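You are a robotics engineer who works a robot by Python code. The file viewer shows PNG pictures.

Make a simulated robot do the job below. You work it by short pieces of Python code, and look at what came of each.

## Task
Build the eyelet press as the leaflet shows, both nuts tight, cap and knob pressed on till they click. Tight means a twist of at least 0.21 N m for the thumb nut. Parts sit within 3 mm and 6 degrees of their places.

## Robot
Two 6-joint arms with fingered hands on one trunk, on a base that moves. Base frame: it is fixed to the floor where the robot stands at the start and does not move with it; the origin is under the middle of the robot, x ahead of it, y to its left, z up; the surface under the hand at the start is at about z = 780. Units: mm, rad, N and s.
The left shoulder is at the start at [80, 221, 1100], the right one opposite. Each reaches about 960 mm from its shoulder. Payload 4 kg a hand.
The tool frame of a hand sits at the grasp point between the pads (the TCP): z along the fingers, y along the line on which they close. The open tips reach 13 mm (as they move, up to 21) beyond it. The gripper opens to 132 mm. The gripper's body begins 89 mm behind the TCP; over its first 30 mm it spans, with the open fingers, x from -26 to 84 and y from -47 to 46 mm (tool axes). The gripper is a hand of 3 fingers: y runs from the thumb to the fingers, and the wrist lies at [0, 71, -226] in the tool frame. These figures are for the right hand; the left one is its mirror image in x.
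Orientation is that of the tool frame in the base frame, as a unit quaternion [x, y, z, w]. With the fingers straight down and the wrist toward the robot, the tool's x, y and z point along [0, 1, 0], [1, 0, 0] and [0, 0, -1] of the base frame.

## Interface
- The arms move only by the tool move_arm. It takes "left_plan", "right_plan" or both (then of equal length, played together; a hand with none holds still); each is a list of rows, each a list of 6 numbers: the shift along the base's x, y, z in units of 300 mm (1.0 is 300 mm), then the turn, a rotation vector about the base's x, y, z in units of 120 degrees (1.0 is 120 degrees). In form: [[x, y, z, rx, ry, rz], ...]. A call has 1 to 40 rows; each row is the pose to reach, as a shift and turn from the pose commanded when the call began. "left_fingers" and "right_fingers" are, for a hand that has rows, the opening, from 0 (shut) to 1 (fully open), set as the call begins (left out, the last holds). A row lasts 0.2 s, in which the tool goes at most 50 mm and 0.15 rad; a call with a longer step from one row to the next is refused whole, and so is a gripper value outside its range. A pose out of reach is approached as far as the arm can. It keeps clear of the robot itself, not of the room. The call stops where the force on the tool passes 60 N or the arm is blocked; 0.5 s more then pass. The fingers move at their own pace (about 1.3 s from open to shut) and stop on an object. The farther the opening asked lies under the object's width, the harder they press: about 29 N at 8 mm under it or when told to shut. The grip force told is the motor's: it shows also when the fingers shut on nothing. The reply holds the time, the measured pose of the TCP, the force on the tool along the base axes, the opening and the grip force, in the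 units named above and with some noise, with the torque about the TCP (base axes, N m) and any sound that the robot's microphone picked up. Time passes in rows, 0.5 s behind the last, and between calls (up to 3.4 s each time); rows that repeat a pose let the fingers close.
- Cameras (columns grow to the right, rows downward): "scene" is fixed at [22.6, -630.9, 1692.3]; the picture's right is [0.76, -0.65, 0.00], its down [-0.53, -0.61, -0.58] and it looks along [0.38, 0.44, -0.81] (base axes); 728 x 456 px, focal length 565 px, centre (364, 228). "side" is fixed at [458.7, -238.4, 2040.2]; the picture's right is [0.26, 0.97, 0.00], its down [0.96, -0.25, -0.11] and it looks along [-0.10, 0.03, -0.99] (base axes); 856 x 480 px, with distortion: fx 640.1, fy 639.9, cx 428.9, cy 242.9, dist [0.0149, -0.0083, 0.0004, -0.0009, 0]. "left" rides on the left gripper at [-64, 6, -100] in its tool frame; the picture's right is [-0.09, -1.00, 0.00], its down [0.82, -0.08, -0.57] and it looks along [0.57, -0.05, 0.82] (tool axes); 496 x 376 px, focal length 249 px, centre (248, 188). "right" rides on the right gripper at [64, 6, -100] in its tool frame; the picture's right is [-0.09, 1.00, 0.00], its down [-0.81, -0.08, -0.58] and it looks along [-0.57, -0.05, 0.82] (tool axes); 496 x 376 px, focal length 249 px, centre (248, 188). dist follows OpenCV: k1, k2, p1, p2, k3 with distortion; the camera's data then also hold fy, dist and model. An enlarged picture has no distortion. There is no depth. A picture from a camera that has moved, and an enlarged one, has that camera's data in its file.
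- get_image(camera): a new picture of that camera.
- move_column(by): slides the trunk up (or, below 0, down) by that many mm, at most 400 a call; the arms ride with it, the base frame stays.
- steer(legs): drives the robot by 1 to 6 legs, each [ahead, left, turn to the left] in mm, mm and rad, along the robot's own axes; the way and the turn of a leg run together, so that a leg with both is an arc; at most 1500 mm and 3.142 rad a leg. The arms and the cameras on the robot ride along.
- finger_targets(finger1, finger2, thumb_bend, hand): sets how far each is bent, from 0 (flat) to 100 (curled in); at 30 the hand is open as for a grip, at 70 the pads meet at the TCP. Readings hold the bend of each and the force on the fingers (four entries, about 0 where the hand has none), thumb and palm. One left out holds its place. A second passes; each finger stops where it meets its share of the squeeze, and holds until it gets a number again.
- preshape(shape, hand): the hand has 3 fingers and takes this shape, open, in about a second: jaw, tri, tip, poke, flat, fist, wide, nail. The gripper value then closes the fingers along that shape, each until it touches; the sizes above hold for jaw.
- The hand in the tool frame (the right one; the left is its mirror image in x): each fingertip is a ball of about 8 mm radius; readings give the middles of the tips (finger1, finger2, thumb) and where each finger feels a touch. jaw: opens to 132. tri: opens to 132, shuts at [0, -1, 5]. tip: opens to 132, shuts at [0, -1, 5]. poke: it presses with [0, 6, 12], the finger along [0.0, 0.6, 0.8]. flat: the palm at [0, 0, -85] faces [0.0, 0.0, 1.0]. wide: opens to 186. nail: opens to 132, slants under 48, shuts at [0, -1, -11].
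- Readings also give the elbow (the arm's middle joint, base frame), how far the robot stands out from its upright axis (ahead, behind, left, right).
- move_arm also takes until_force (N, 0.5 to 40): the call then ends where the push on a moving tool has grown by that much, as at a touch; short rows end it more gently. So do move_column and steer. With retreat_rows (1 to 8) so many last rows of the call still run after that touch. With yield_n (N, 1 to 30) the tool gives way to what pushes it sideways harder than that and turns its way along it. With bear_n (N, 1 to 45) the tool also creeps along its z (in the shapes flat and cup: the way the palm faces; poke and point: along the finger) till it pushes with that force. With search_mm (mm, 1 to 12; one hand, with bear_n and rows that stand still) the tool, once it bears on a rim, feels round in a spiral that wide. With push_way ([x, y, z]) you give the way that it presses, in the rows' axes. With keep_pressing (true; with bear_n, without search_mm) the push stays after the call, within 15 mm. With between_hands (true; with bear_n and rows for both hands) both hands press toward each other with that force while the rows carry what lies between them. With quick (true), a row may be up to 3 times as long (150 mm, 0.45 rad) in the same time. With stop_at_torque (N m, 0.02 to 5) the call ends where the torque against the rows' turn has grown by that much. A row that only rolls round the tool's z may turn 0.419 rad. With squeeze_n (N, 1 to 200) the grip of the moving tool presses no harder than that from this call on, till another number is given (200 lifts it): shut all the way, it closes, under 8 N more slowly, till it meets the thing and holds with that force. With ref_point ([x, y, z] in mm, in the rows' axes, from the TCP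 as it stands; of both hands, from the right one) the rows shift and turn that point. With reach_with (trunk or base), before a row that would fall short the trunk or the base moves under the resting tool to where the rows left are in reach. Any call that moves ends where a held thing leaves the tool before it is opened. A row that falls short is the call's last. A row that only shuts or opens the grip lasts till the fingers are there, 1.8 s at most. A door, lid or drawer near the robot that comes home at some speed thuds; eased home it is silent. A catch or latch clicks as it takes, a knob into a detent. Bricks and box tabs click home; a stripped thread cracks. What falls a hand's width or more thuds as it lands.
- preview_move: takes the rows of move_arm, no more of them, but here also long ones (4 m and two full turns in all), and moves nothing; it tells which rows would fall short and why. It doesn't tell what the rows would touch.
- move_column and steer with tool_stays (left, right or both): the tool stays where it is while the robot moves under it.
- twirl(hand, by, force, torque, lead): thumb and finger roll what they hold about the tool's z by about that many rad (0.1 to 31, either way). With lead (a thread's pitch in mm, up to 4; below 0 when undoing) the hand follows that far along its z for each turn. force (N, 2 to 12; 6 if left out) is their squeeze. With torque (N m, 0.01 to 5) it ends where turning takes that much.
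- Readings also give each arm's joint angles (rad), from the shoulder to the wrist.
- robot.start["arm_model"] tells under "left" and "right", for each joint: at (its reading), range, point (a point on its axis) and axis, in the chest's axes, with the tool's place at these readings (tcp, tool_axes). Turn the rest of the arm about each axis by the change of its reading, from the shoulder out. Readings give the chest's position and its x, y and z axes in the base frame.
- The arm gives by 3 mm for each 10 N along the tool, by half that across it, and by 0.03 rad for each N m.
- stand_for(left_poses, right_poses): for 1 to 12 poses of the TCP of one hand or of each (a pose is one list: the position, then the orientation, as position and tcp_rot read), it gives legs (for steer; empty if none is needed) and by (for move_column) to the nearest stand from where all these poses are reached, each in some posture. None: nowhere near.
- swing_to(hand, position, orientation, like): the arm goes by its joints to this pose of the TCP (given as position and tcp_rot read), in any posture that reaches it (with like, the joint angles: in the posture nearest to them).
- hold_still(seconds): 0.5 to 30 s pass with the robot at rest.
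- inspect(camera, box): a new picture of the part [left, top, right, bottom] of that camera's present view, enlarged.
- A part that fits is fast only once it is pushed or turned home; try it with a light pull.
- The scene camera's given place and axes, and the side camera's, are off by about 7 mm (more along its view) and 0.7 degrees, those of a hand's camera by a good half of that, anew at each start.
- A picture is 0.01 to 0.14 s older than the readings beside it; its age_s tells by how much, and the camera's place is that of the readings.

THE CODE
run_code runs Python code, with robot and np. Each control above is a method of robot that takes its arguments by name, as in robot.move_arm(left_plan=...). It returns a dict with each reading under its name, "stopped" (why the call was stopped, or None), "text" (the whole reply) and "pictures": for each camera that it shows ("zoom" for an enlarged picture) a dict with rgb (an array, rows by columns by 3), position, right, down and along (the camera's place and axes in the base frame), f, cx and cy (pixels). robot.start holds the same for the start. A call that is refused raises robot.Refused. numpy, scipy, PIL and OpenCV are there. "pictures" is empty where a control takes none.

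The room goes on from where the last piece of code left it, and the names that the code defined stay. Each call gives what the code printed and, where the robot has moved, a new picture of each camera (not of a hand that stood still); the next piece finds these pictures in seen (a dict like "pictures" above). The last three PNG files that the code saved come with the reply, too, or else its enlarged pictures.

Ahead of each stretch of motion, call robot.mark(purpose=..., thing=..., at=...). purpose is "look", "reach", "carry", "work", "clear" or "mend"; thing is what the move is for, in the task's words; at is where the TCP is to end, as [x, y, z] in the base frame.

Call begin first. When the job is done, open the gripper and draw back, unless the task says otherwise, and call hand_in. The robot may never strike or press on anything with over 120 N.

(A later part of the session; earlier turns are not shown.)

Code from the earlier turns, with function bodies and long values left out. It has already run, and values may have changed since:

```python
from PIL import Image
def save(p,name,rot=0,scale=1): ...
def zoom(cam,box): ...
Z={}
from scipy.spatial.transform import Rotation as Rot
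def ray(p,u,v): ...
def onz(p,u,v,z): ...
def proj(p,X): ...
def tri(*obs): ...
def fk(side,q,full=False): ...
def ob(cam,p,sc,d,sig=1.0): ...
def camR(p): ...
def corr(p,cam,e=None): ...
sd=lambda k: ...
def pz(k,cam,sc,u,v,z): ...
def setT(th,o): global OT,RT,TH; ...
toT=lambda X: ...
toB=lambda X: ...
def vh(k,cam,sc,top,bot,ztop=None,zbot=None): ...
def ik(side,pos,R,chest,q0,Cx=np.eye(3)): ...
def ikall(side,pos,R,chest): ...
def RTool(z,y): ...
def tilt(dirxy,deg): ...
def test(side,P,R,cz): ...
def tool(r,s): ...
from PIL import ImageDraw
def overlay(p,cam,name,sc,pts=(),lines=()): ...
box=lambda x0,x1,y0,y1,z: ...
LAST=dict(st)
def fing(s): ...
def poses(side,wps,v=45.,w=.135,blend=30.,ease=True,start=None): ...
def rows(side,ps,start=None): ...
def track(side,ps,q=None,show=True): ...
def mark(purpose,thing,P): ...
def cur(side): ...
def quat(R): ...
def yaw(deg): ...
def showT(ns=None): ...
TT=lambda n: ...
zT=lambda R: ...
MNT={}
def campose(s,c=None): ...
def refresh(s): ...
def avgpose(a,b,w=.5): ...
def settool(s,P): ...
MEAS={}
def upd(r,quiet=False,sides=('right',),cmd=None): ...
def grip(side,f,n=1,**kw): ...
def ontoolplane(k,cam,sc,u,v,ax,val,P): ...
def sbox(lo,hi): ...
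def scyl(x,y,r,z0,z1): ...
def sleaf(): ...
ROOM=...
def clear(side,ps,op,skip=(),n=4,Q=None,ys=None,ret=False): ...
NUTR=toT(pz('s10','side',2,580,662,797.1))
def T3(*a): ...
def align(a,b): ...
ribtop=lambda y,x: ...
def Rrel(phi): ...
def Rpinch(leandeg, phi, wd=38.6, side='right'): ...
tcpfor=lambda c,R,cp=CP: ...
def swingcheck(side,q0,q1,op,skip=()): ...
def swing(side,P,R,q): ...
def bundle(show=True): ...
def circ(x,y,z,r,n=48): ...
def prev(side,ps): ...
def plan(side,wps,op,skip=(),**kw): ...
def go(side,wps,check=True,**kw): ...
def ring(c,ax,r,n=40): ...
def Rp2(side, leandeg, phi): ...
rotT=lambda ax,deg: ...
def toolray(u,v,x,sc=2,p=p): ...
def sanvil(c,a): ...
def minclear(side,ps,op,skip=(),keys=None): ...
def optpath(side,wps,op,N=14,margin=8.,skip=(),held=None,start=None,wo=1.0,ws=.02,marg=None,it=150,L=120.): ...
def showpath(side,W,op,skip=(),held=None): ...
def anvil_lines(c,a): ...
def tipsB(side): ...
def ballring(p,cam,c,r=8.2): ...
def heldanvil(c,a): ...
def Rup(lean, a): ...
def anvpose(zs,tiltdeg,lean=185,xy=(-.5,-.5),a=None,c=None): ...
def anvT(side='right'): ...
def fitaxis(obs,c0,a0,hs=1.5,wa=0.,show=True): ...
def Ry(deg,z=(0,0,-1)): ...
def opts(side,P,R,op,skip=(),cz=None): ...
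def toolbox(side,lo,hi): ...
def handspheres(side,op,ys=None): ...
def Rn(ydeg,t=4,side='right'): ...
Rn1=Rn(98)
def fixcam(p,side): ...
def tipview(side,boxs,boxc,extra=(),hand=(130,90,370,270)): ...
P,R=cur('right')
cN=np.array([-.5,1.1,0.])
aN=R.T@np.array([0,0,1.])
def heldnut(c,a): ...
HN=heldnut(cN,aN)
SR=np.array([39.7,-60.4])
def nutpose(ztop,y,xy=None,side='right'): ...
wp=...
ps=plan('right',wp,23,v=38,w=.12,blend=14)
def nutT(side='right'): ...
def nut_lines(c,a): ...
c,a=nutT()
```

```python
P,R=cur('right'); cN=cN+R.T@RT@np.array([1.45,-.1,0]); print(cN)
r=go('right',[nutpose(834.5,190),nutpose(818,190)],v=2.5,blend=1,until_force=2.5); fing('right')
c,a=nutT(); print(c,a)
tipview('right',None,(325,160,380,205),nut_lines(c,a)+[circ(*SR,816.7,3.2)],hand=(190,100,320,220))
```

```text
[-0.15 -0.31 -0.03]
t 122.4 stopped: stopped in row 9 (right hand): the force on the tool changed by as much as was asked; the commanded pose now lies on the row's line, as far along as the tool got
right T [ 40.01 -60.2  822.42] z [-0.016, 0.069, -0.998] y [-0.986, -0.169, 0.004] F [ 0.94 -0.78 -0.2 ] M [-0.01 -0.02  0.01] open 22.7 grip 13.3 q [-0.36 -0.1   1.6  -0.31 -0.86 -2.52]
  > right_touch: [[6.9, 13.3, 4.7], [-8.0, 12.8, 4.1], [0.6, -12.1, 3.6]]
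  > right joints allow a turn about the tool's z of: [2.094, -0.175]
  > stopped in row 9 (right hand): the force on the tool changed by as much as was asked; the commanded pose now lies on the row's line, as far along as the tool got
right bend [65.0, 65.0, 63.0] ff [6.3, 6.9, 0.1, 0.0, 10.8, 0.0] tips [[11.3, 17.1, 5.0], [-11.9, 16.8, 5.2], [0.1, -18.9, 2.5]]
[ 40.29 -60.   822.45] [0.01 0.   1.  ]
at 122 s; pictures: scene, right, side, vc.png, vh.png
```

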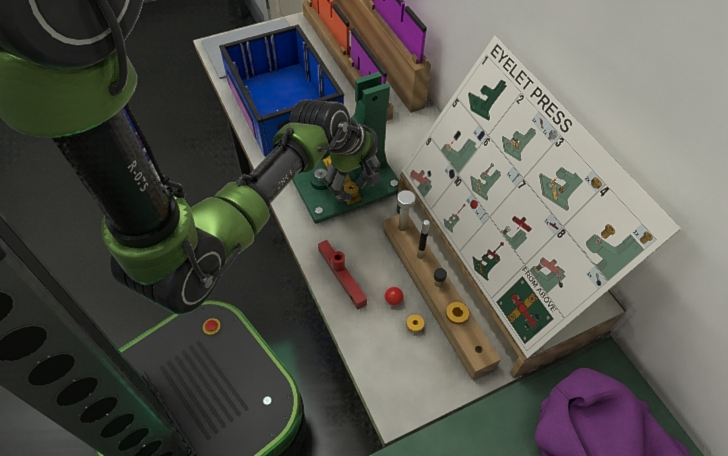

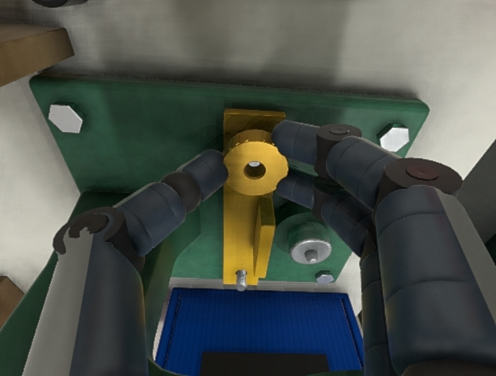

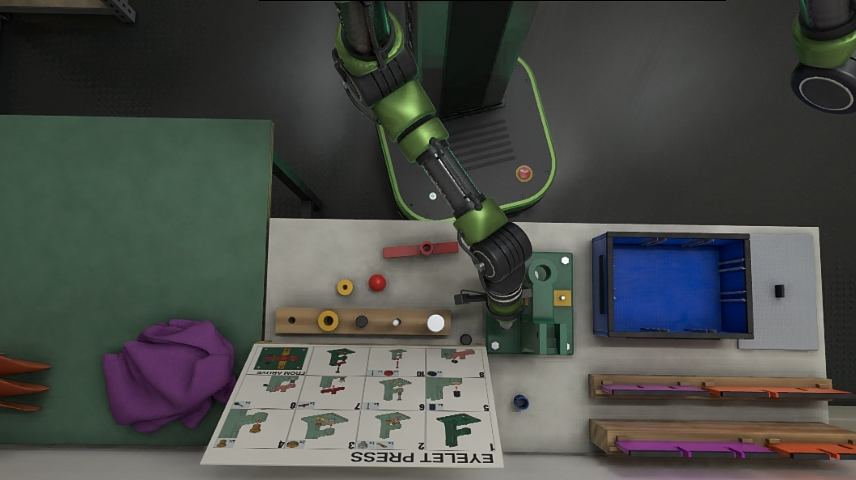

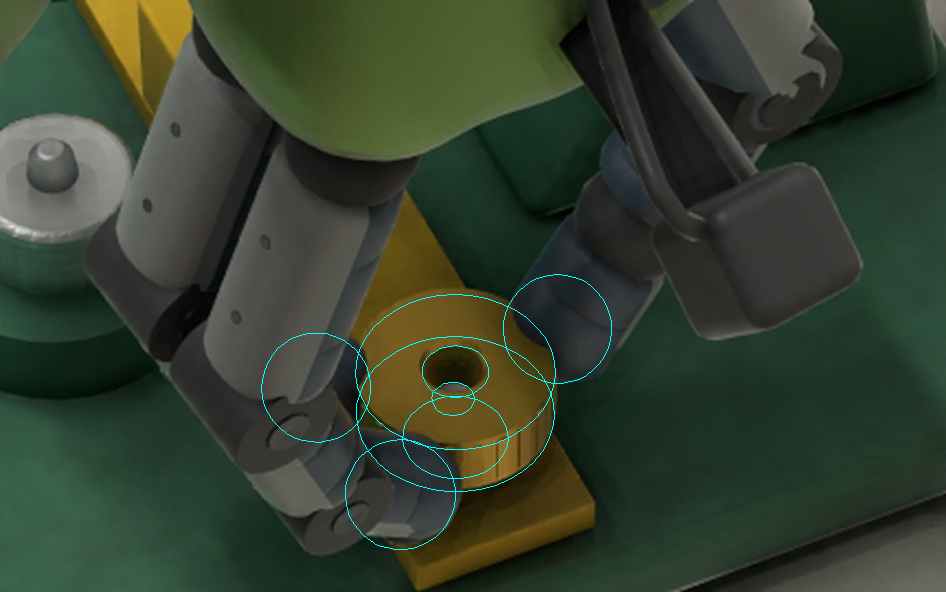

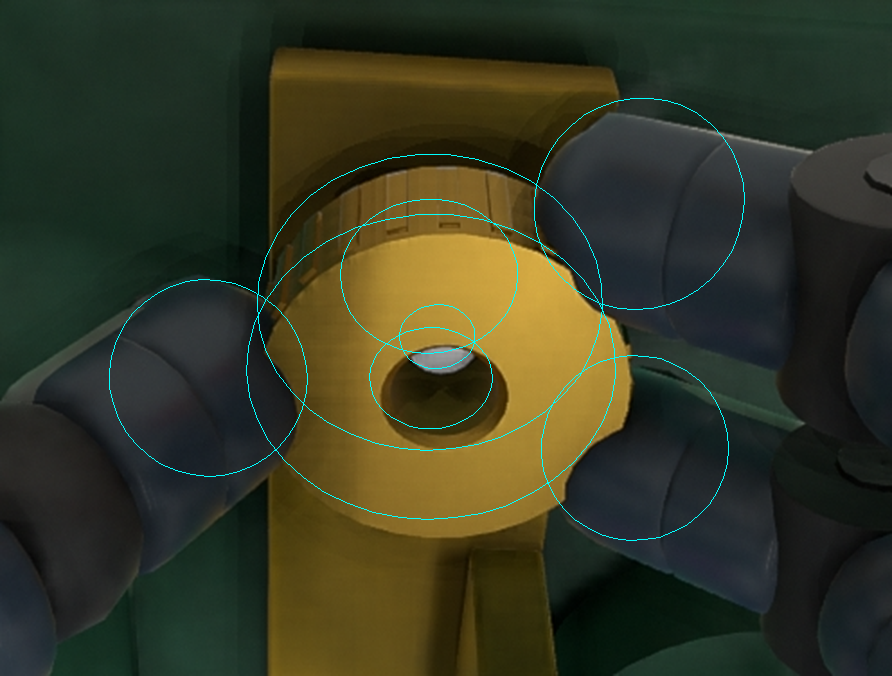

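```python
Z['k0']=zoom('right',(205,120,305,200))
mark('work','thumb nut',nutpose(817.1,190)[0])
r=robot.twirl(hand='right',by=0.6,force=6,lead=1.25,torque=0.15); upd(r); fing('right'); print(r['text'][-900:])
Z['k1']=zoom('right',(205,120,305,200)); save(Z['k0'],'/tmp/k0.png',scale=1.5); save(Z['k1'],'/tmp/k1.png',scale=1.5)
```

```text
t 128.5 stopped: None
right T [ 39.64 -59.67 822.85] z [-0.018, 0.068, -0.998] y [-0.911, 0.409, 0.044] F [-0.41 -0.01  0.8 ] M [-0.01  0.02  0.02] open 30.6 grip 0.1 q [-0.45 -0.02  1.53 -0.6  -1.22 -1.85]
  > right_mean force: [-0.24, -0.57, 0.01]
  > fingers rolled: 0.593
  > strokes: 1
right bend [61.0, 60.0, 60.0] ff [0.0, 0.0, 0.0, 0.0, 0.0, 0.0] tips [[11.7, 23.3, 4.6], [-11.9, 24.2, 6.0], [-0.4, -23.8, 3.5]]
4.6]]
left_joint angles: [0.714, 0.649, 0.0, 1.354, -0.531, -2.016, -0.82]
left_elbow: [276.0, 386.3, 1209.6]
right_position: [469.6, -89.7, 823.3]
right_tcp_rot: [-0.425, 0.904, 0.032, 0.016]
right_force: [-0.4, 0.1, 0.8]
right_mean force: [-0.24, -0.57, 0.01]
right_moment: [-0.01, 0.02, 0.02]
right_opening: 30.6
right_finger_force: 0.1
right_shape: tip
right_bend: [61.0, 60.0, 60.0]
right_finger forces: [0.0, 0.0, 0.0, 0.0, 0.0, 0.0]
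right_fingertips: [[11.7, 23.3, 4.6], [-11.9, 24.2, 6.0], [-0.4, -23.8, 3.5]]
right_joint angles: [-0.445, -0.024, 0.0, 1.531, -0.604, -1.215, -1.852]
right_elbow: [105.8, -207.4, 1112.0]
trunk travel left (down, up): [-742.0, 98.0]
robot x, y, heading: [-1.2, 3.4, -0.004]
stands out: [616.0, 290.0, 706.0, 314.0]
chest position: [4.4, 1.4, 1488.0]
chest axes: [[1.0, 0.0, -0.0023], [0.0, 1.0, -0.0013], [0.0023, 0.0013, 1.0]]
fingers rolled: 0.593
strokes: 1
at 129 s; pictures: scene, right, side, k0.png, k1.png
```

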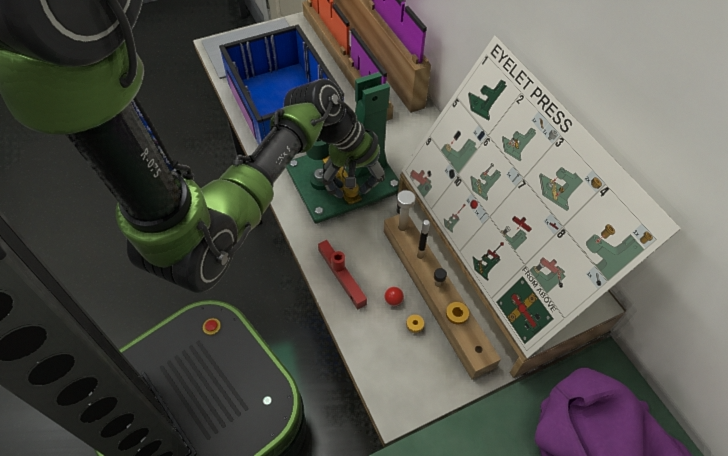

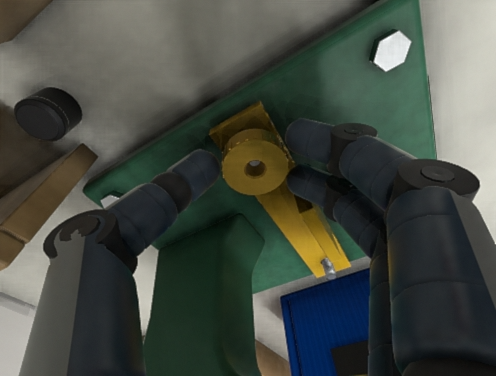

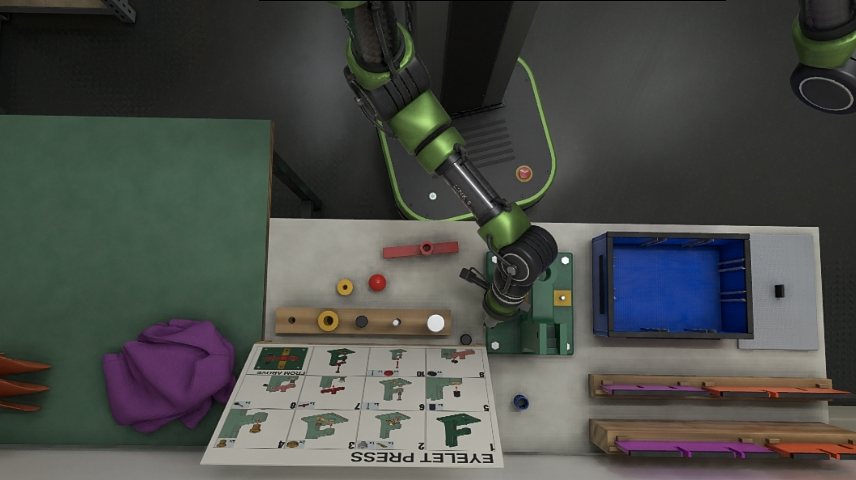

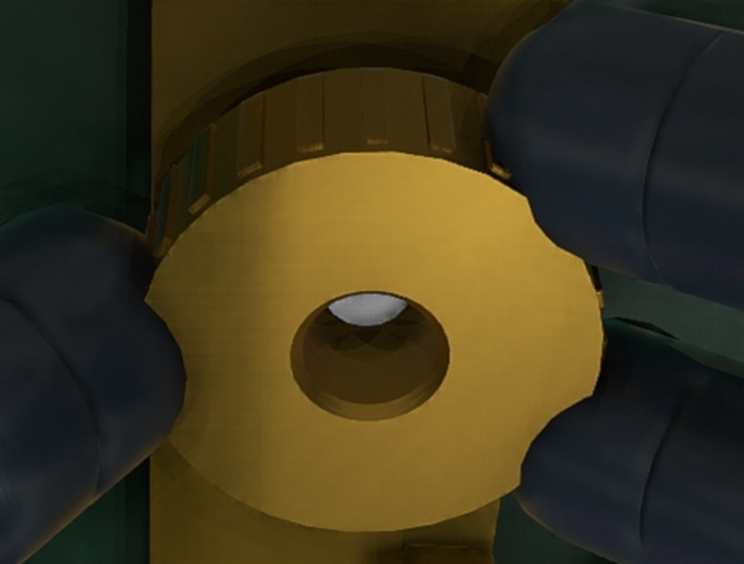

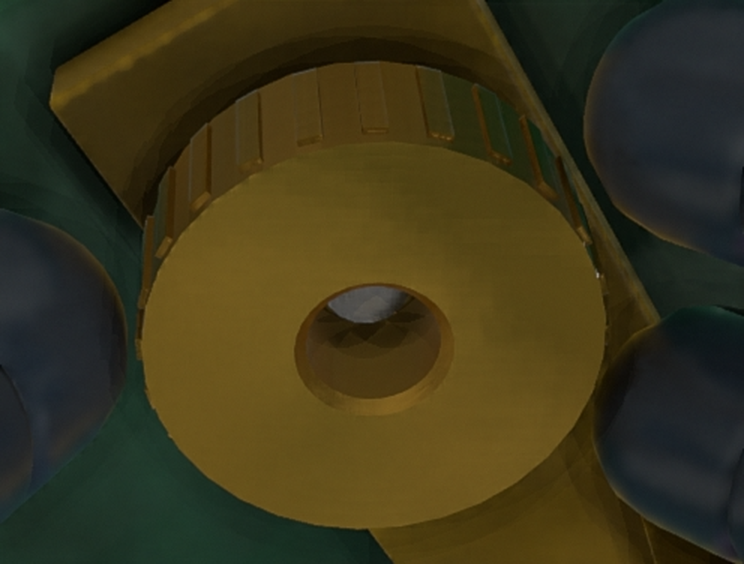

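```python
print(cur('right')[0])
for y in(142,146,150,196,200,203):
    print(y,*opts('right',*nutpose(822,y),32,('fence','plate','studR')))
    print('   low',opts('right',*nutpose(817.5,y),32,('fence','plate','studR'))[1])
Z['k1c']=zoom('scene',(338,175,366,200)); overlay(Z['k1c'],'scene','/tmp/o1.png',1.3,lines=nut_lines(np.r_[SR,823],np.array([0,0,1.]))[:3]+[circ(*SR,816.7,3.2)])
```

```text
[ 39.64 -59.67 822.85]
142 [[-0.49, 0.0, 1.48, -0.7, -1.35, -1.59], [-0.49, 0.0, 1.48, 2.44, 1.35, 1.56]] [('rib', -0.9, 'f2tip'), ('head', -0.6, 'f2'), ('arm', 2.4, 'f2')]
   low [('rib', -2.0, 'f2tip'), ('head', 1.1, 'f2'), ('arm', 4.1, 'f2')]
146 [[-0.48, -0.01, 1.49, -0.69, -1.31, -1.65], [-0.48, -0.01, 1.49, 2.45, 1.31, 1.5]] [('head', 0.3, 'f2'), ('rib', 0.6, 'f2tip'), ('arm', 4.2, 'f2')]
   low [('rib', 0.3, 'f2tip'), ('head', 1.9, 'f2'), ('arm', 5.6, 'blk')]
150 [[-0.48, -0.02, 1.5, -0.68, -1.26, -1.71], [-0.48, -0.02, 1.5, 2.46, 1.26, 1.43]] [('head', 1.5, 'f2'), ('rib', 2.3, 'f2tip'), ('arm', 4.7, 'blk')]
   low [('rib', 2.3, 'f2tip'), ('head', 3.0, 'f2'), ('arm', 4.6, 'blk')]
196 [[-0.34, -0.1, 1.59, -0.22, -0.82, -2.69]] [('arm', 2.5, 'blk'), ('head', 9.2, 'blk'), ('col', 18.6, 'th')]
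   low [('arm', 2.3, 'blk'), ('head', 9.2, 'blk'), ('col', 18.6, 'th')]
200 [[-0.33, -0.11, 1.59, -0.15, -0.8, -2.81]] [('arm', 3.0, 'blk'), ('head', 8.5, 'blk'), ('col', 15.5, 'th')]
   low [('arm', 2.8, 'blk'), ('head', 8.5, 'blk'), ('col', 15.5, 'th')]
203 [[-0.32, -0.11, 1.59, -0.09, -0.79, -2.89]] [('arm', 3.5, 'blk'), ('head', 8.2, 'blk'), ('col', 13.2, 'th')]
   low [('arm', 3.3, 'blk'), ('head', 8.2, 'blk'), ('col', 13.2, 'th')]
at 129 s; pictures: o1.png
```

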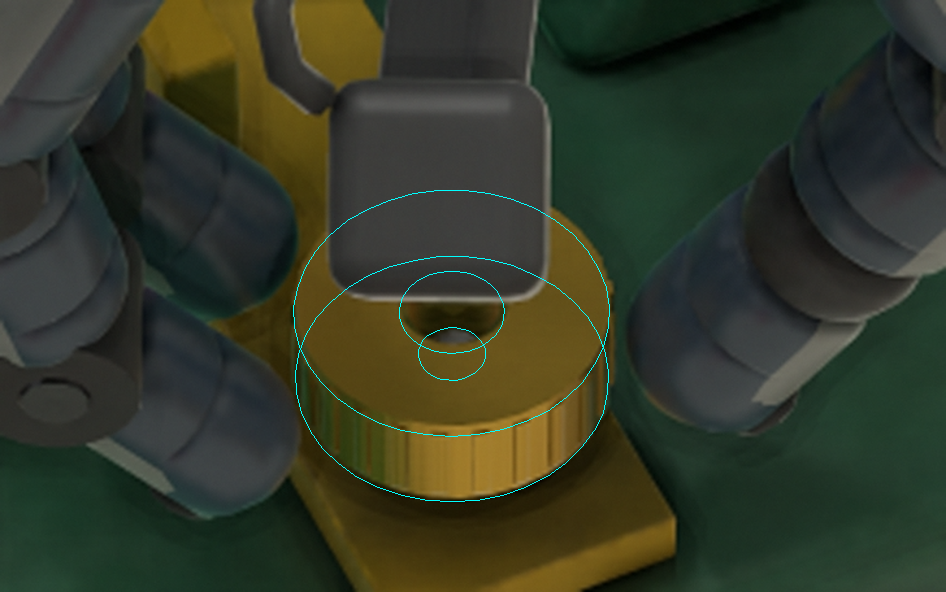

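```python
cN=np.array([-.3,1.1,0.]); STUD={'right':SR,'left':np.array([39.4,59.4])}
def yawnow(side): y=RT.T@cur(side)[1][:,1]; return np.degrees(np.arctan2(y[1],y[0]))%360
def arc(side,y1,z,pf,lead=1,step=.135):
    y0=yawnow(side); n=max(int(np.ceil(abs(np.radians(y1-y0))/step/.88)),1); s=np.linspace(0,1,n+1)[1:]; s=s-.12*np.sin(2*np.pi*s)/(2*np.pi)
    P0,R0=cur(side); Pa,Ra=pf(z,y0); dP=P0-Pa; dR=Rot.from_matrix(R0@Ra.T).as_rotvec(); ps=[(toB(P0),R0)]*lead
    for t in s:
        P,R=pf(z,y0+(y1-y0)*t); k=max(0,1-2*t); ps.append((toB(P+dP*k),Rot.from_rotvec(dR*k).as_matrix()@R))
    return ps
def runps(side,ps,quiet=True,fingers=None,**kw):
    a={side+'_plan':rows(side,ps)}
    if fingers is not None: a[side+'_fingers']=float(fingers)
    return upd(robot.move_arm(**a,**kw),quiet,(side,),None if 'bear_n' in kw else {side:ps[-1]})
def stroke(side,z,ya,yb,pf,sq=10,tq=.12,op=32,step=.135):
    if abs(yawnow(side)-ya)>3: r=runps(side,arc(side,ya,z,pf),fingers=op/132); f0=RT.T@np.array(r[side+'_force'])
    else: r={'stopped':None}; f0=np.zeros(3)
    if r['stopped']: print('return stopped',r['stopped']); return False
    r=runps(side,arc(side,yb,z,pf,lead=2,step=step),fingers=0,squeeze_n=sq,stop_at_torque=tq)
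    print('t',r['t'],'yaw %.0f'%yawnow(side),'P',toT(MEAS[side][0]),'F0',f0.round(1),'F',(RT.T@np.array(r[side+'_force'])).round(1),'Mz',r[side+'_moment'][2],'ff',[r[side+'_finger forces'][i] for i in(0,1,4)],'op',r[side+'_opening'],'touch z',[t and t[2] for t in r.get(side+'_touch',[])],r['stopped'] or '',[l for l in r['text'].split('\n') if 'sound' in l or 'heard' in l])
    return not r['stopped']
pfR=lambda z,y:nutpose(z,y)
for i in range(3):
    if not stroke('right',822.8,201,152,pfR): break
Z['k2']=zoom('right',(205,120,305,200)); save(Z['k2'],'/tmp/k2.png',scale=1.5)
Z['k2c']=zoom('scene',(338,175,366,200)); overlay(Z['k2c'],'scene','/tmp/o1.png',1.3,lines=nut_lines(np.r_[SR,823],np.array([0,0,1.]))[:3]+[circ(*SR,816.7,3.2)])
```

```text
t 134.1 yaw 152 P [ 40.06 -62.22 823.74] F0 [ 0.6 -0.3  0.4] F [-4.2 -3.3  0.2] Mz 0.01 ff [7.0, 5.2, 8.4] op 20.9 touch z [5.0, 5.2, 2.7]  []
t 140.8 yaw 152 P [ 38.94 -61.4  822.96] F0 [0.3 0.6 0. ] F [-3.3 -3.   0.2] Mz 0.07 ff [7.3, 4.8, 8.0] op 21.4 touch z [4.9, 5.1, 3.2]  []
t 147.7 yaw 152 P [ 40.22 -61.56 822.83] F0 [-0.6  0.2  0.7] F [-1.8 -3.4  0.5] Mz 0.04 ff [6.9, 4.2, 8.8] op 21.3 touch z [5.5, 4.7, 2.5]  []
at 148 s; pictures: scene, right, side, k2.png, o1.png
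```

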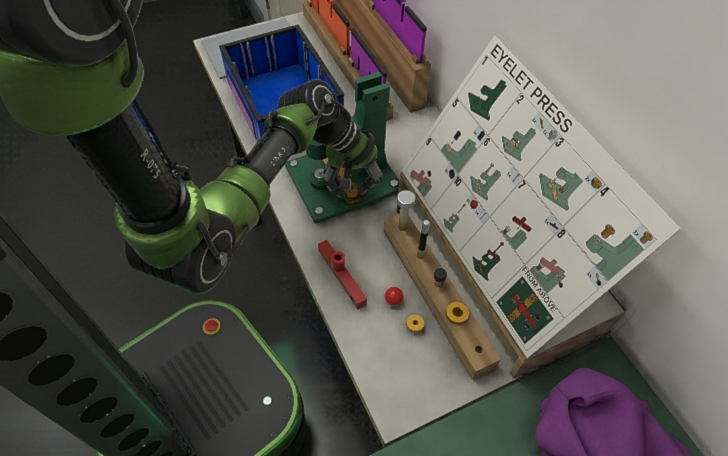

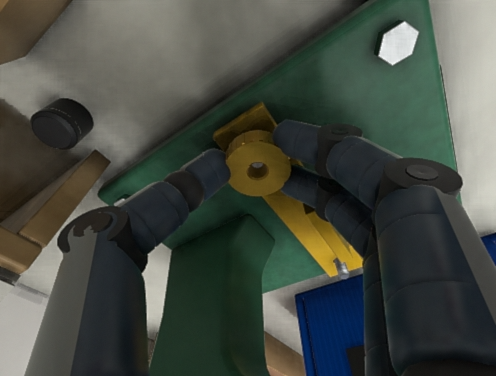

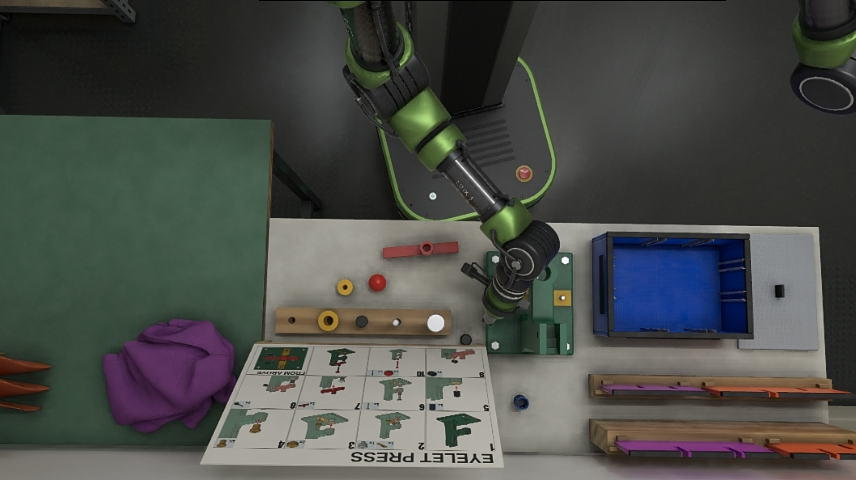

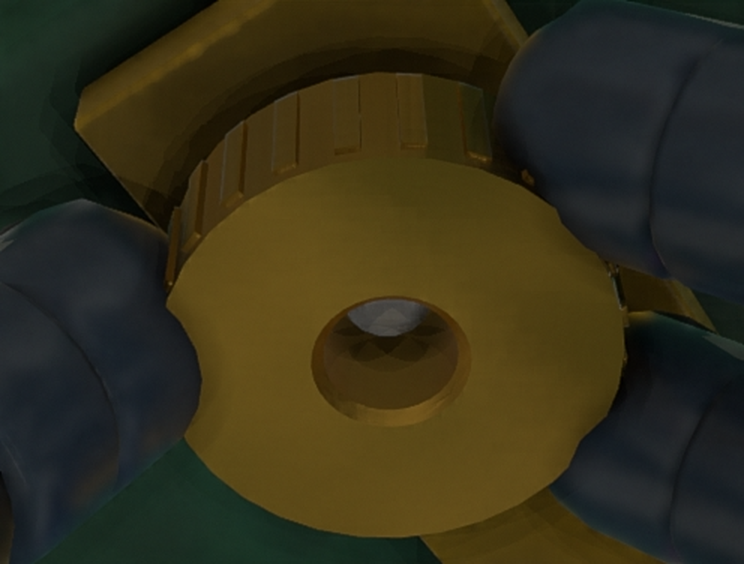

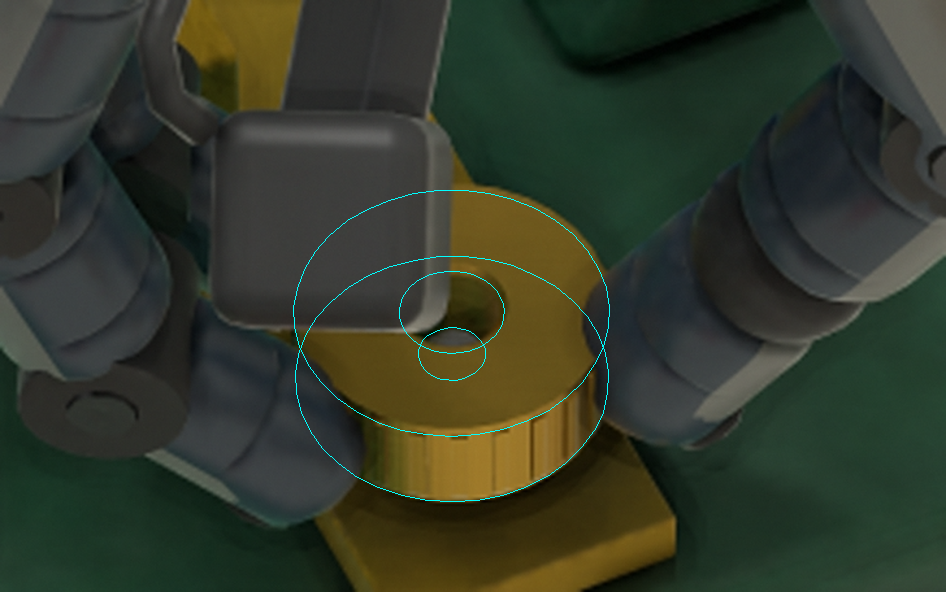

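```python
TH_OPEN=np.array([0,-74.,4.5])
def orbit(side,R,tip,xy,z0,z1,a0,turns,ax=21.8,ay=19.4,n=15,rin=5.,rout=0.):
    """fingertip `tip` (tool frame) goes clockwise round xy; angle a0 (deg, T frame) is where it starts"""
    ey=(RT.T@R[:,1])[:2]; ey/=np.linalg.norm(ey); ex=np.array([-ey[1],ey[0]]); N=int(round(turns*n)); ps=[]
    for i in range(1,N+1):
        a=np.radians(a0)-2*np.pi*turns*i/N; d=np.array([np.cos(a),np.sin(a)]); rr=1/np.hypot(d@ex/ax,d@ey/ay)+rin*max(0,1-i/2)+rout*max(0,1-(N-i)/2)
        ps.append((toB(tcpfor(np.r_[xy+rr*d,z0+(z1-z0)*i/N],R,tip)),R))
    return ps
Ro=Rn(199)
ps=orbit('right',Ro,TH_OPEN,SR,818,814,19,2)
Q=track('right',ps,q=np.array([-.33,-.11,0,1.59,-.15,-.8,-2.81])); clear('right',ps,132,('studR',),Q=Q,n=8)
# the opening move: the thumb runs ahead of the hand by up to 22 mm
Pa=nutpose(822.5,199)[0]; Pb=tcpfor(np.r_[SR+27*np.array([np.cos(np.radians(19)),np.sin(np.radians(19))]),818.3],Ro,TH_OPEN); print(Pa,Pb)
for s,op in[(0,55),(.2,85),(.4,110),(.6,132)]: clear('right',[(toB(Pa+(Pb-Pa)*s),Ro)],op,('studR',))
print(prev('right',arc('right',199,822.5,pfR)+ps))
```

```text
30 rows, max err 0.0 qmin [-0.49 -0.34  1.71 -0.3  -0.83 -2.78] qmax [-0.33 -0.24  1.8  -0.17 -0.78 -2.56] qend [-0.39 -0.24  1.71 -0.22 -0.8  -2.7 ] max dq 0.05
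clear: [('fence', (1.5, 'nail', 27)), ('plate', (6.0, 'nail', 29)), ('rib', (6.1, 'thtip', 11)), ('lever', (12.2, 'f1tip', 16)), ('head', (12.8, 'palm', 26)), ('table', (20.4, 'nail', 29)), ('boss', (20.4, 'thtip', 25)), ('arm', (22.5, 'th', 11))]
[ 40.84 -60.32 822.48] [ -4.64 -76.   822.79]
clear: [('arm', (2.7, 'blk', 0)), ('head', (9.4, 'blk', 0)), ('plate', (9.5, 'nail', 0)), ('fence', (13.4, 'f1tip', 0))]
clear: [('arm', (5.7, 'blk', 0)), ('head', (6.7, 'blk', 0)), ('bolt', (6.8, 'nail', 0)), ('plate', (10.1, 'nail', 0))]
clear: [('head', (6.3, 'blk', 0)), ('bolt', (7.1, 'nail', 0)), ('arm', (8.8, 'blk', 0)), ('plate', (10.2, 'nail', 0))]
clear: [('head', (6.8, 'blk', 0)), ('plate', (10.2, 'nail', 0)), ('arm', (14.5, 'blk', 0)), ('col', (16.8, 'th', 0))]
every row is in reach
at 148 s; pictures: scene, side
```

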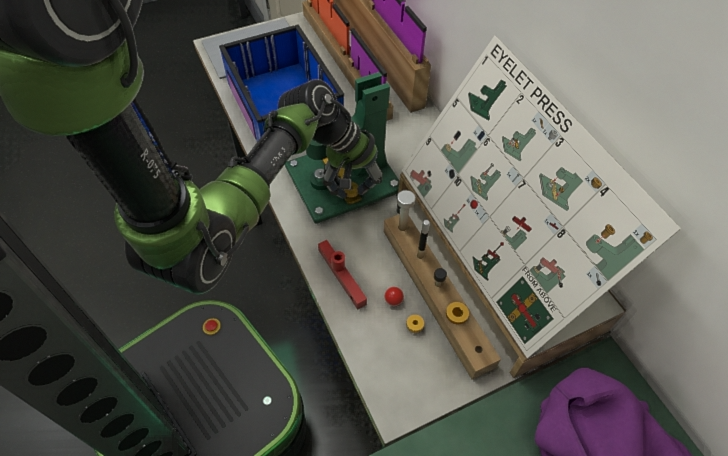

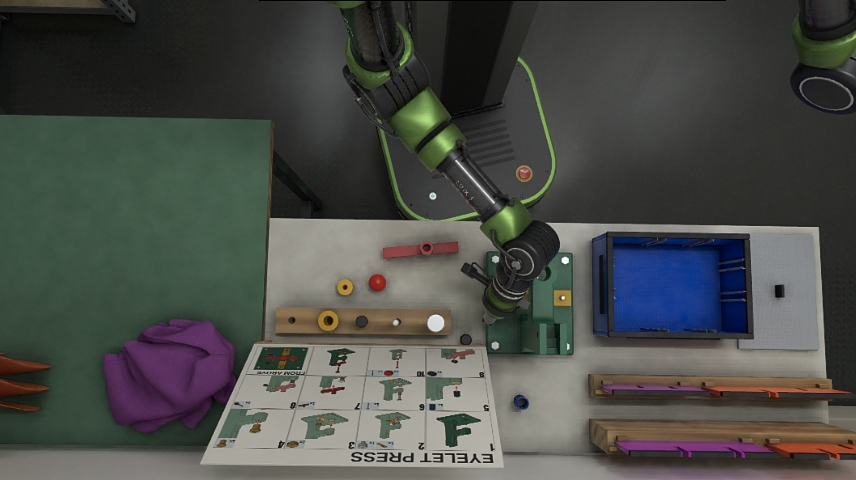

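```python
ps=arc('right',199,822.8,pfR); ps=ps[:-3]+[(p+[0,0,1.7*(i+1)],R) for i,(p,R) in enumerate(ps[-3:])]
r=runps('right',ps,fingers=32/132)
Pa=cur('right')[0]; Pb=tcpfor(np.r_[SR+29*np.array([np.cos(np.radians(19)),np.sin(np.radians(19))]),818.3],Ro,TH_OPEN)
ps=[(toB(np.r_[(Pa+(Pb-Pa)*s)[:2],z]),Ro) for s,z in[(.05,829),(.2,829.5),(.38,829.5),(.56,829),(.74,828),(.9,826),(.98,824),(1,Pb[2])]]
r=runps('right',ps,quiet=False,fingers=1.); fing('right')
tipview('right',(470,272,540,322),(335,170,380,205),nut_lines(np.r_[SR,823.4],np.array([0,0,1.]))[:3],hand=(40,120,240,270))
```

```text
t 153.8 stopped: None
right T [ -3.13 -74.88 822.25] z [-0.021, 0.07, -0.997] y [-0.945, -0.326, -0.003] F [ 0.59 -0.25  0.5 ] M [-0.05 -0.01 -0.01] open 131.8 grip 0.1 q [-0.37 -0.22  1.71 -0.2  -0.8  -2.72]
  > right joints allow a turn about the tool's z of: [2.094, -0.175]
right bend [30.0, 30.0, 26.0] ff [0.0, 0.0, 0.0, 0.0, 0.1, 0.0] tips [[12.4, 74.5, 5.6], [-12.0, 73.8, 5.0], [-0.2, -75.2, 3.7]]
at 154 s; pictures: scene, right, side, vs.png, vc.png, vh.png
```

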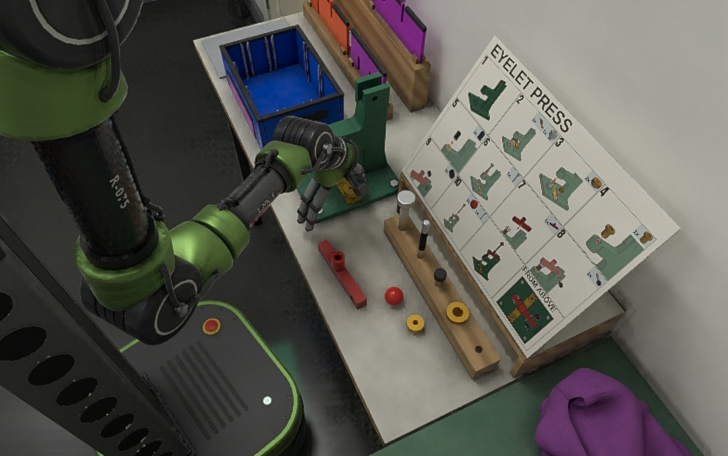

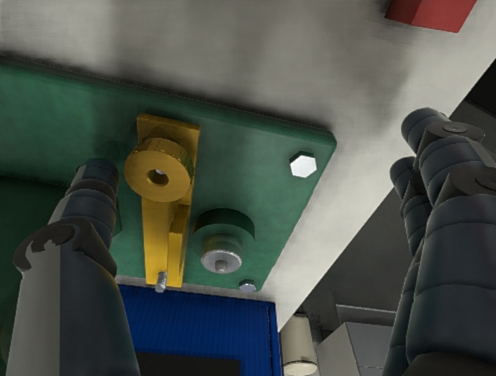

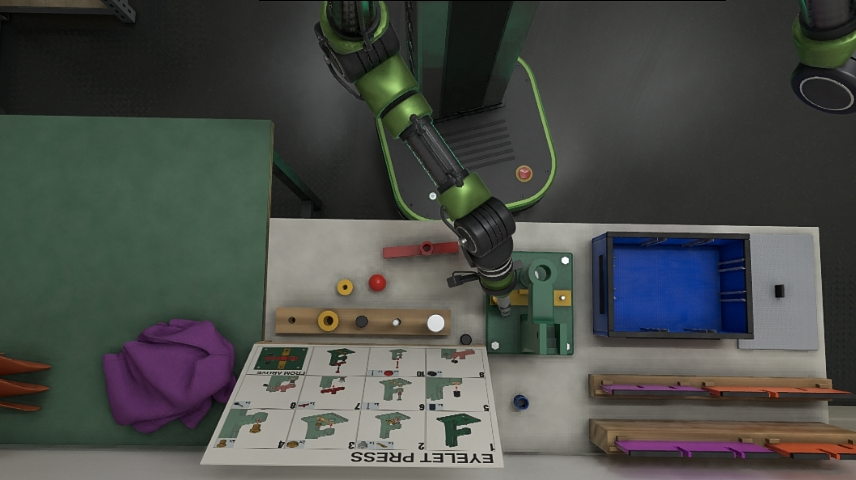

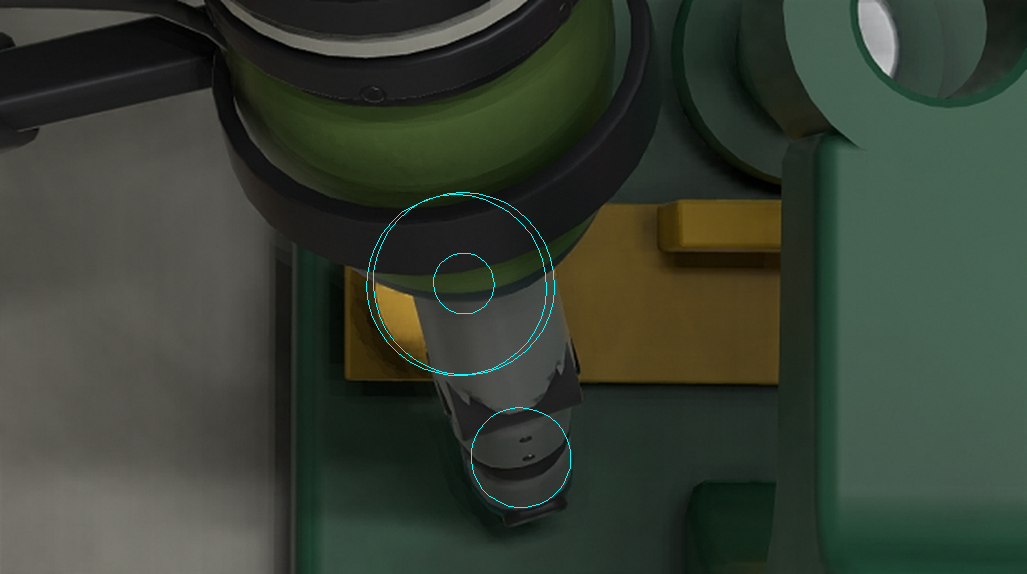

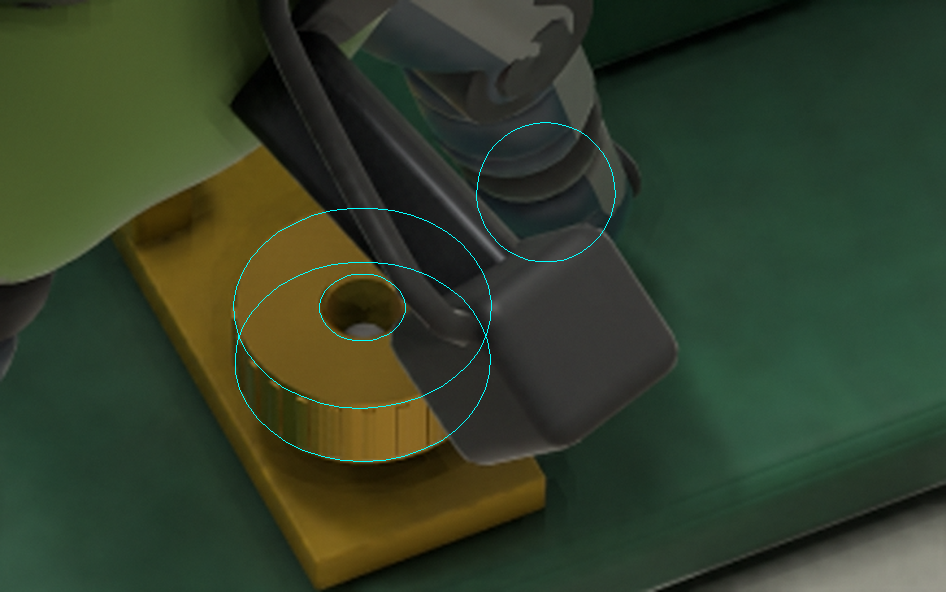

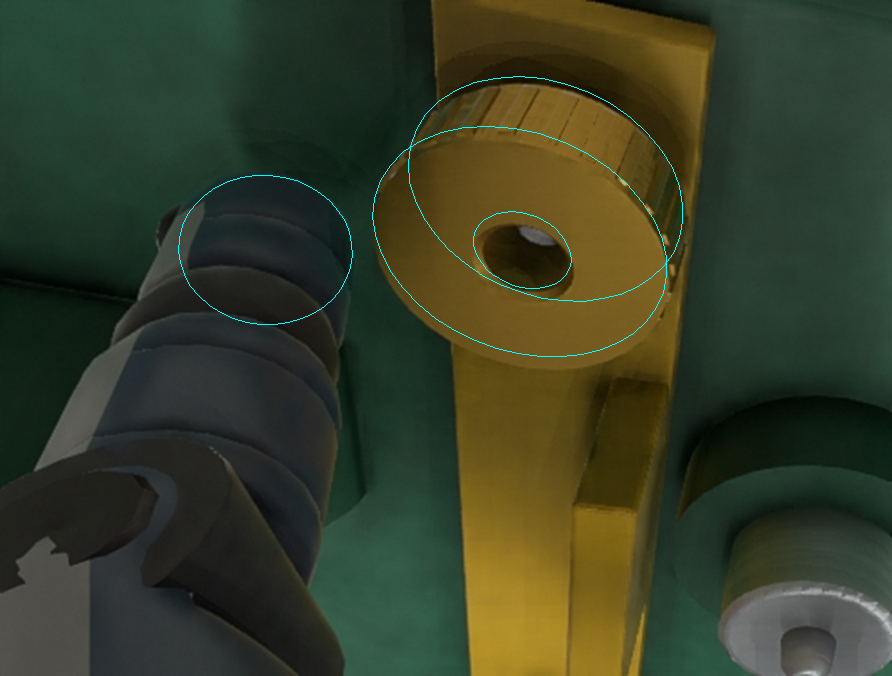

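```python
TH_OPEN=np.array([0,-75.2,4.]); u199=np.array([np.cos(np.radians(199)),np.sin(np.radians(199))])
ps=orbit('right',Ro,TH_OPEN,SR+u199,818.3,817,19,1,ay=20.4,n=16)
r=runps('right',ps,quiet=False); fing('right'); print(r.get('right_touch'))
def nutheight(box=(338,175,366,200),xy=SR,zs=(823.4,),key='kc'):
    Z[key]=zoom('scene',box); overlay(Z[key],'scene','/tmp/o1.png',1.3,lines=sum([[circ(*xy,z,15),circ(*xy,z,5)] for z in zs],[])+[circ(*xy,816.7,3.2)])
nutheight(zs=(823.4,821.6))
Z['k3']=zoom('right',(120,125,220,205)); save(Z['k3'],'/tmp/k3.png',scale=1.5)
```

```text
t 157.7 stopped: None
right T [-12.49 -76.76 819.23] z [-0.022, 0.064, -0.998] y [-0.945, -0.328, -0.001] F [3.35 1.75 0.7 ] M [ 0.01 -0.04  0.08] open 131.3 grip 0.1 q [-0.39 -0.24  1.72 -0.21 -0.8  -2.7 ]
  > right_touch: [-, -, [-1.5, -69.3, -1.9]]
  > right joints allow a turn about the tool's z of: [2.094, -0.175]
right bend [30.0, 30.0, 30.0] ff [0.0, 0.0, 0.0, 0.0, 3.6, 0.0] tips [[12.4, 74.5, 5.6], [-12.0, 73.8, 5.0], [-0.1, -77.7, 2.9]]
[None, None, [-1.5, -69.3, -1.9]]
at 158 s; pictures: scene, right, side, o1.png, k3.png
```

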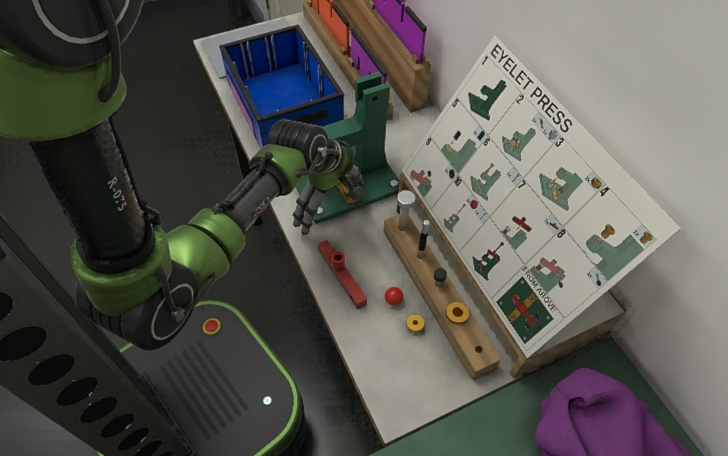

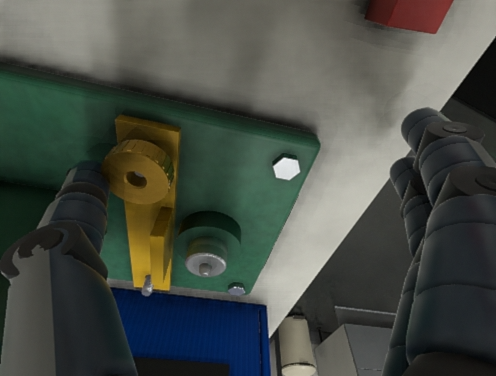

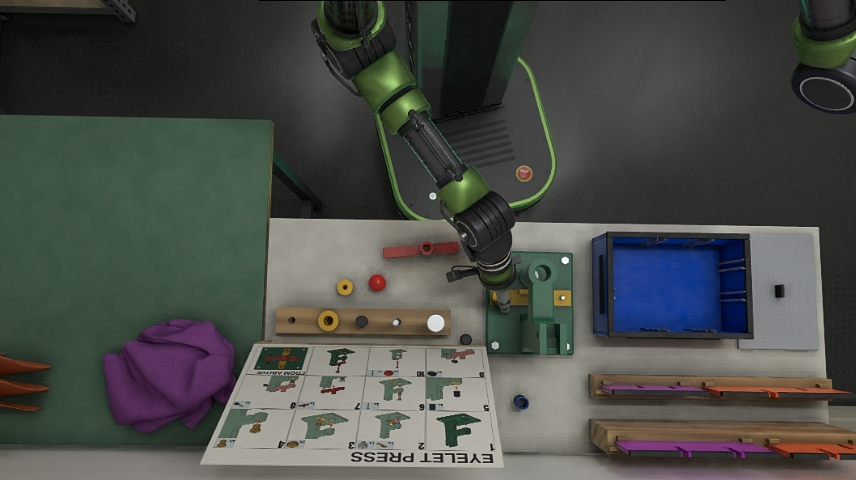

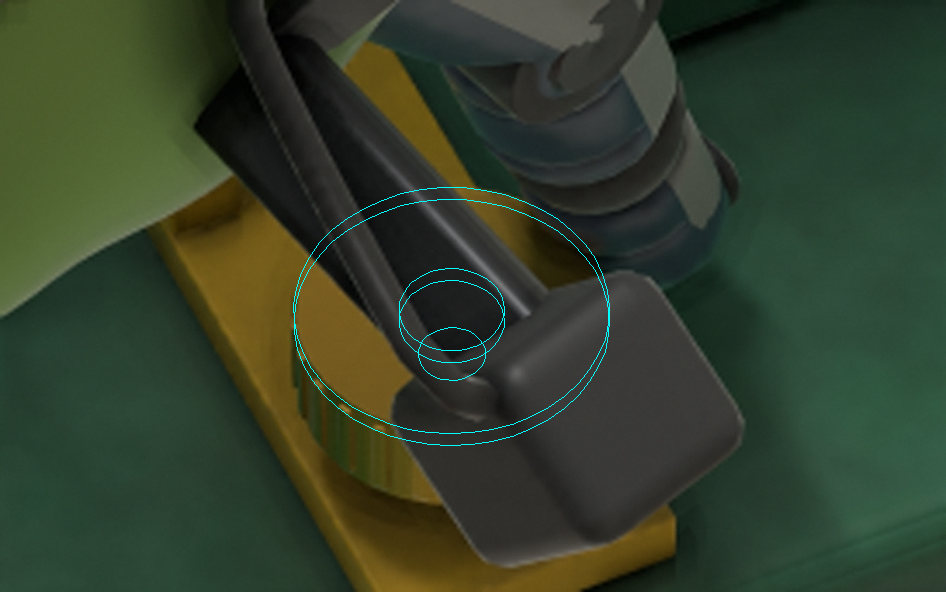

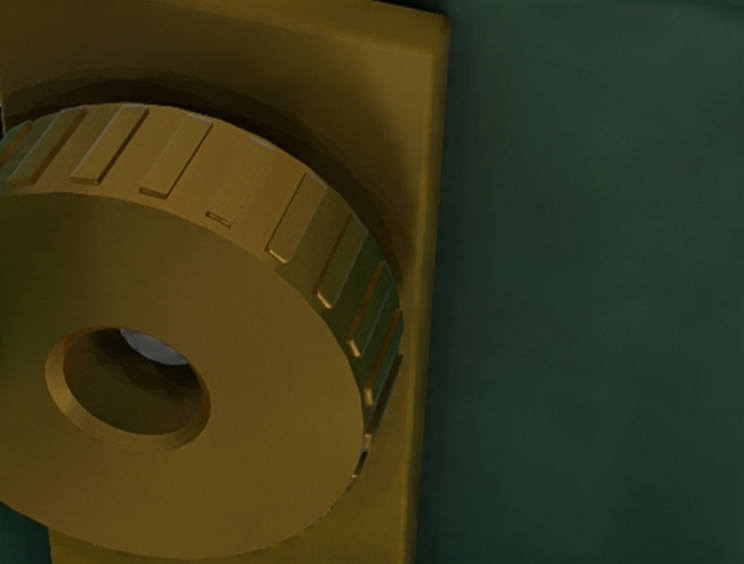

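```python
A=np.hstack([Z[k]['rgb'][220:420,200:380] for k in('k1c','k2c','kc')]).astype(float)
im=Image.fromarray(np.clip(A*1.8,0,255).astype(np.uint8)).resize((1350,500),Image.LANCZOS); d=ImageDraw.Draw(im)
for y in range(0,500,50): d.line([0,y,1350,y],fill=(0,255,255))
im.save('/tmp/cmp.png')
p=zoom('right',(95,130,195,215)); Z['k3b']=fixcam(p,'right'); overlay(Z['k3b'],'right','/tmp/k3.png',1.8,lines=[circ(*SR,823.4,15),circ(*SR,823.4,5),circ(*SR,816.7,3.2)])
```

```text
at 158 s; pictures: cmp.png, k3.png
```

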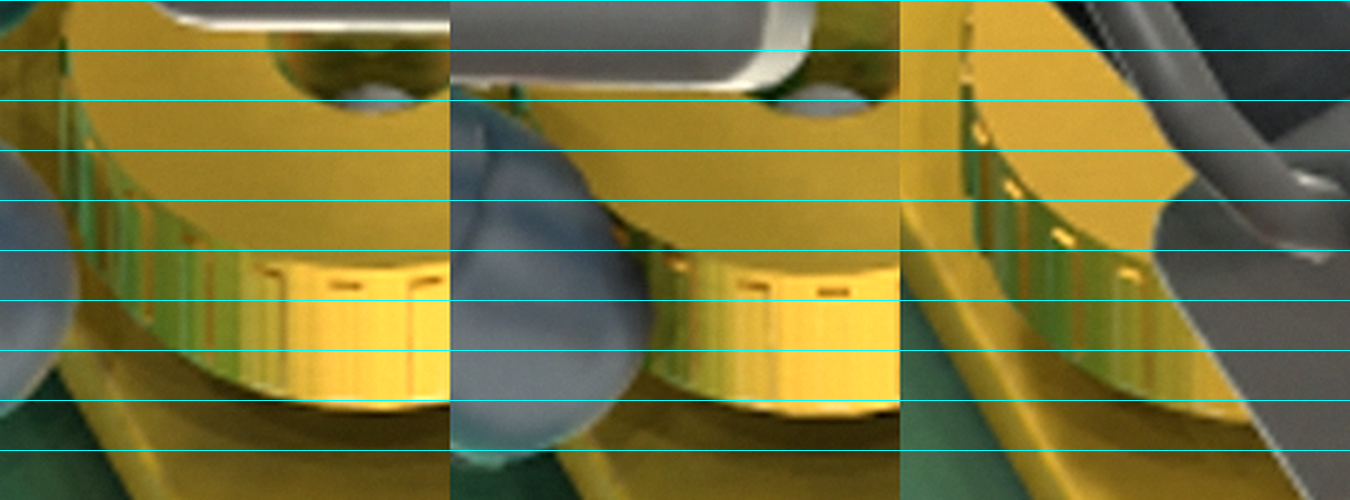

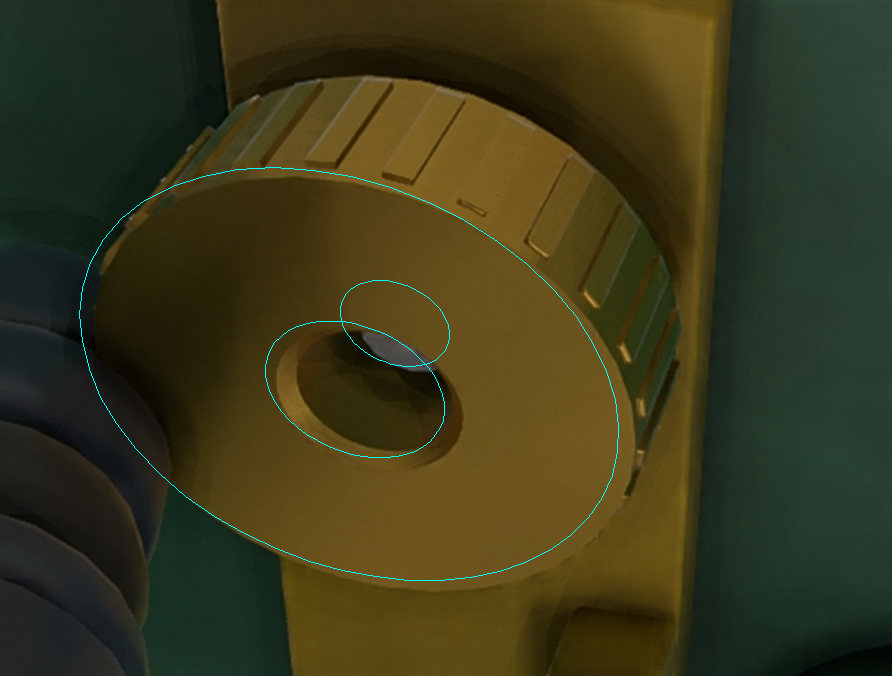

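```python
ps=orbit('right',Ro,TH_OPEN,SR+u199,817.5,816.5,19,1,ax=20.8,ay=20.0,n=16,rin=0)
for i in range(4):
    r=runps('right',ps[4*i:4*i+4]); tb=toT(tipsB('right'))[2]
    print(r['t'],'tip rel',(tb[:2]-SR).round(1),round(np.linalg.norm(tb[:2]-SR),1),tb[2].round(1),'F',(RT.T@np.array(r['right_force'])).round(1),'ff',r['right_finger forces'][4],r.get('right_touch'),r['right_fingertips'][2],r['stopped'])
    Z['kq%d'%i]=zoom('scene',(338,175,366,200))
A=np.hstack([Z[k]['rgb'][180:420,200:480] for k in('kc','kq0','kq1','kq2','kq3')]).astype(float)
im=Image.fromarray(np.clip(A*1.8,0,255).astype(np.uint8)).resize((1750,300),Image.LANCZOS); d=ImageDraw.Draw(im)
for y in range(0,300,25): d.line([0,y,1750,y],fill=(0,255,255))
im.save('/tmp/cmp.png')
```

```text
159.2 tip rel [  2.4 -22. ] 22.1 817.0 F [-0.2  0.  -0.4] ff 0.2 None [0.5, -71.9, 4.5] None
160.7 tip rel [-22.4  -8. ] 23.8 816.4 F [-0.9 -0.2  0.5] ff 1.3 [None, None, [0.6, -83.0, 8.7]] [0.2, -73.2, 4.6] None
162.0 tip rel [-6.5 20.1] 21.1 817.7 F [-3.4  4.  -1.9] ff 4.6 [None, None, [7.6, -76.1, -0.4]] [0.0, -76.8, 2.9] None
163.5 tip rel [20.2  6.6] 21.2 817.8 F [ 2.7  1.7 -0.3] ff 2.8 [None, None, [-2.1, -68.4, -1.3]] [0.0, -76.8, 2.9] None
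at 163 s; pictures: scene, side, cmp.png
```

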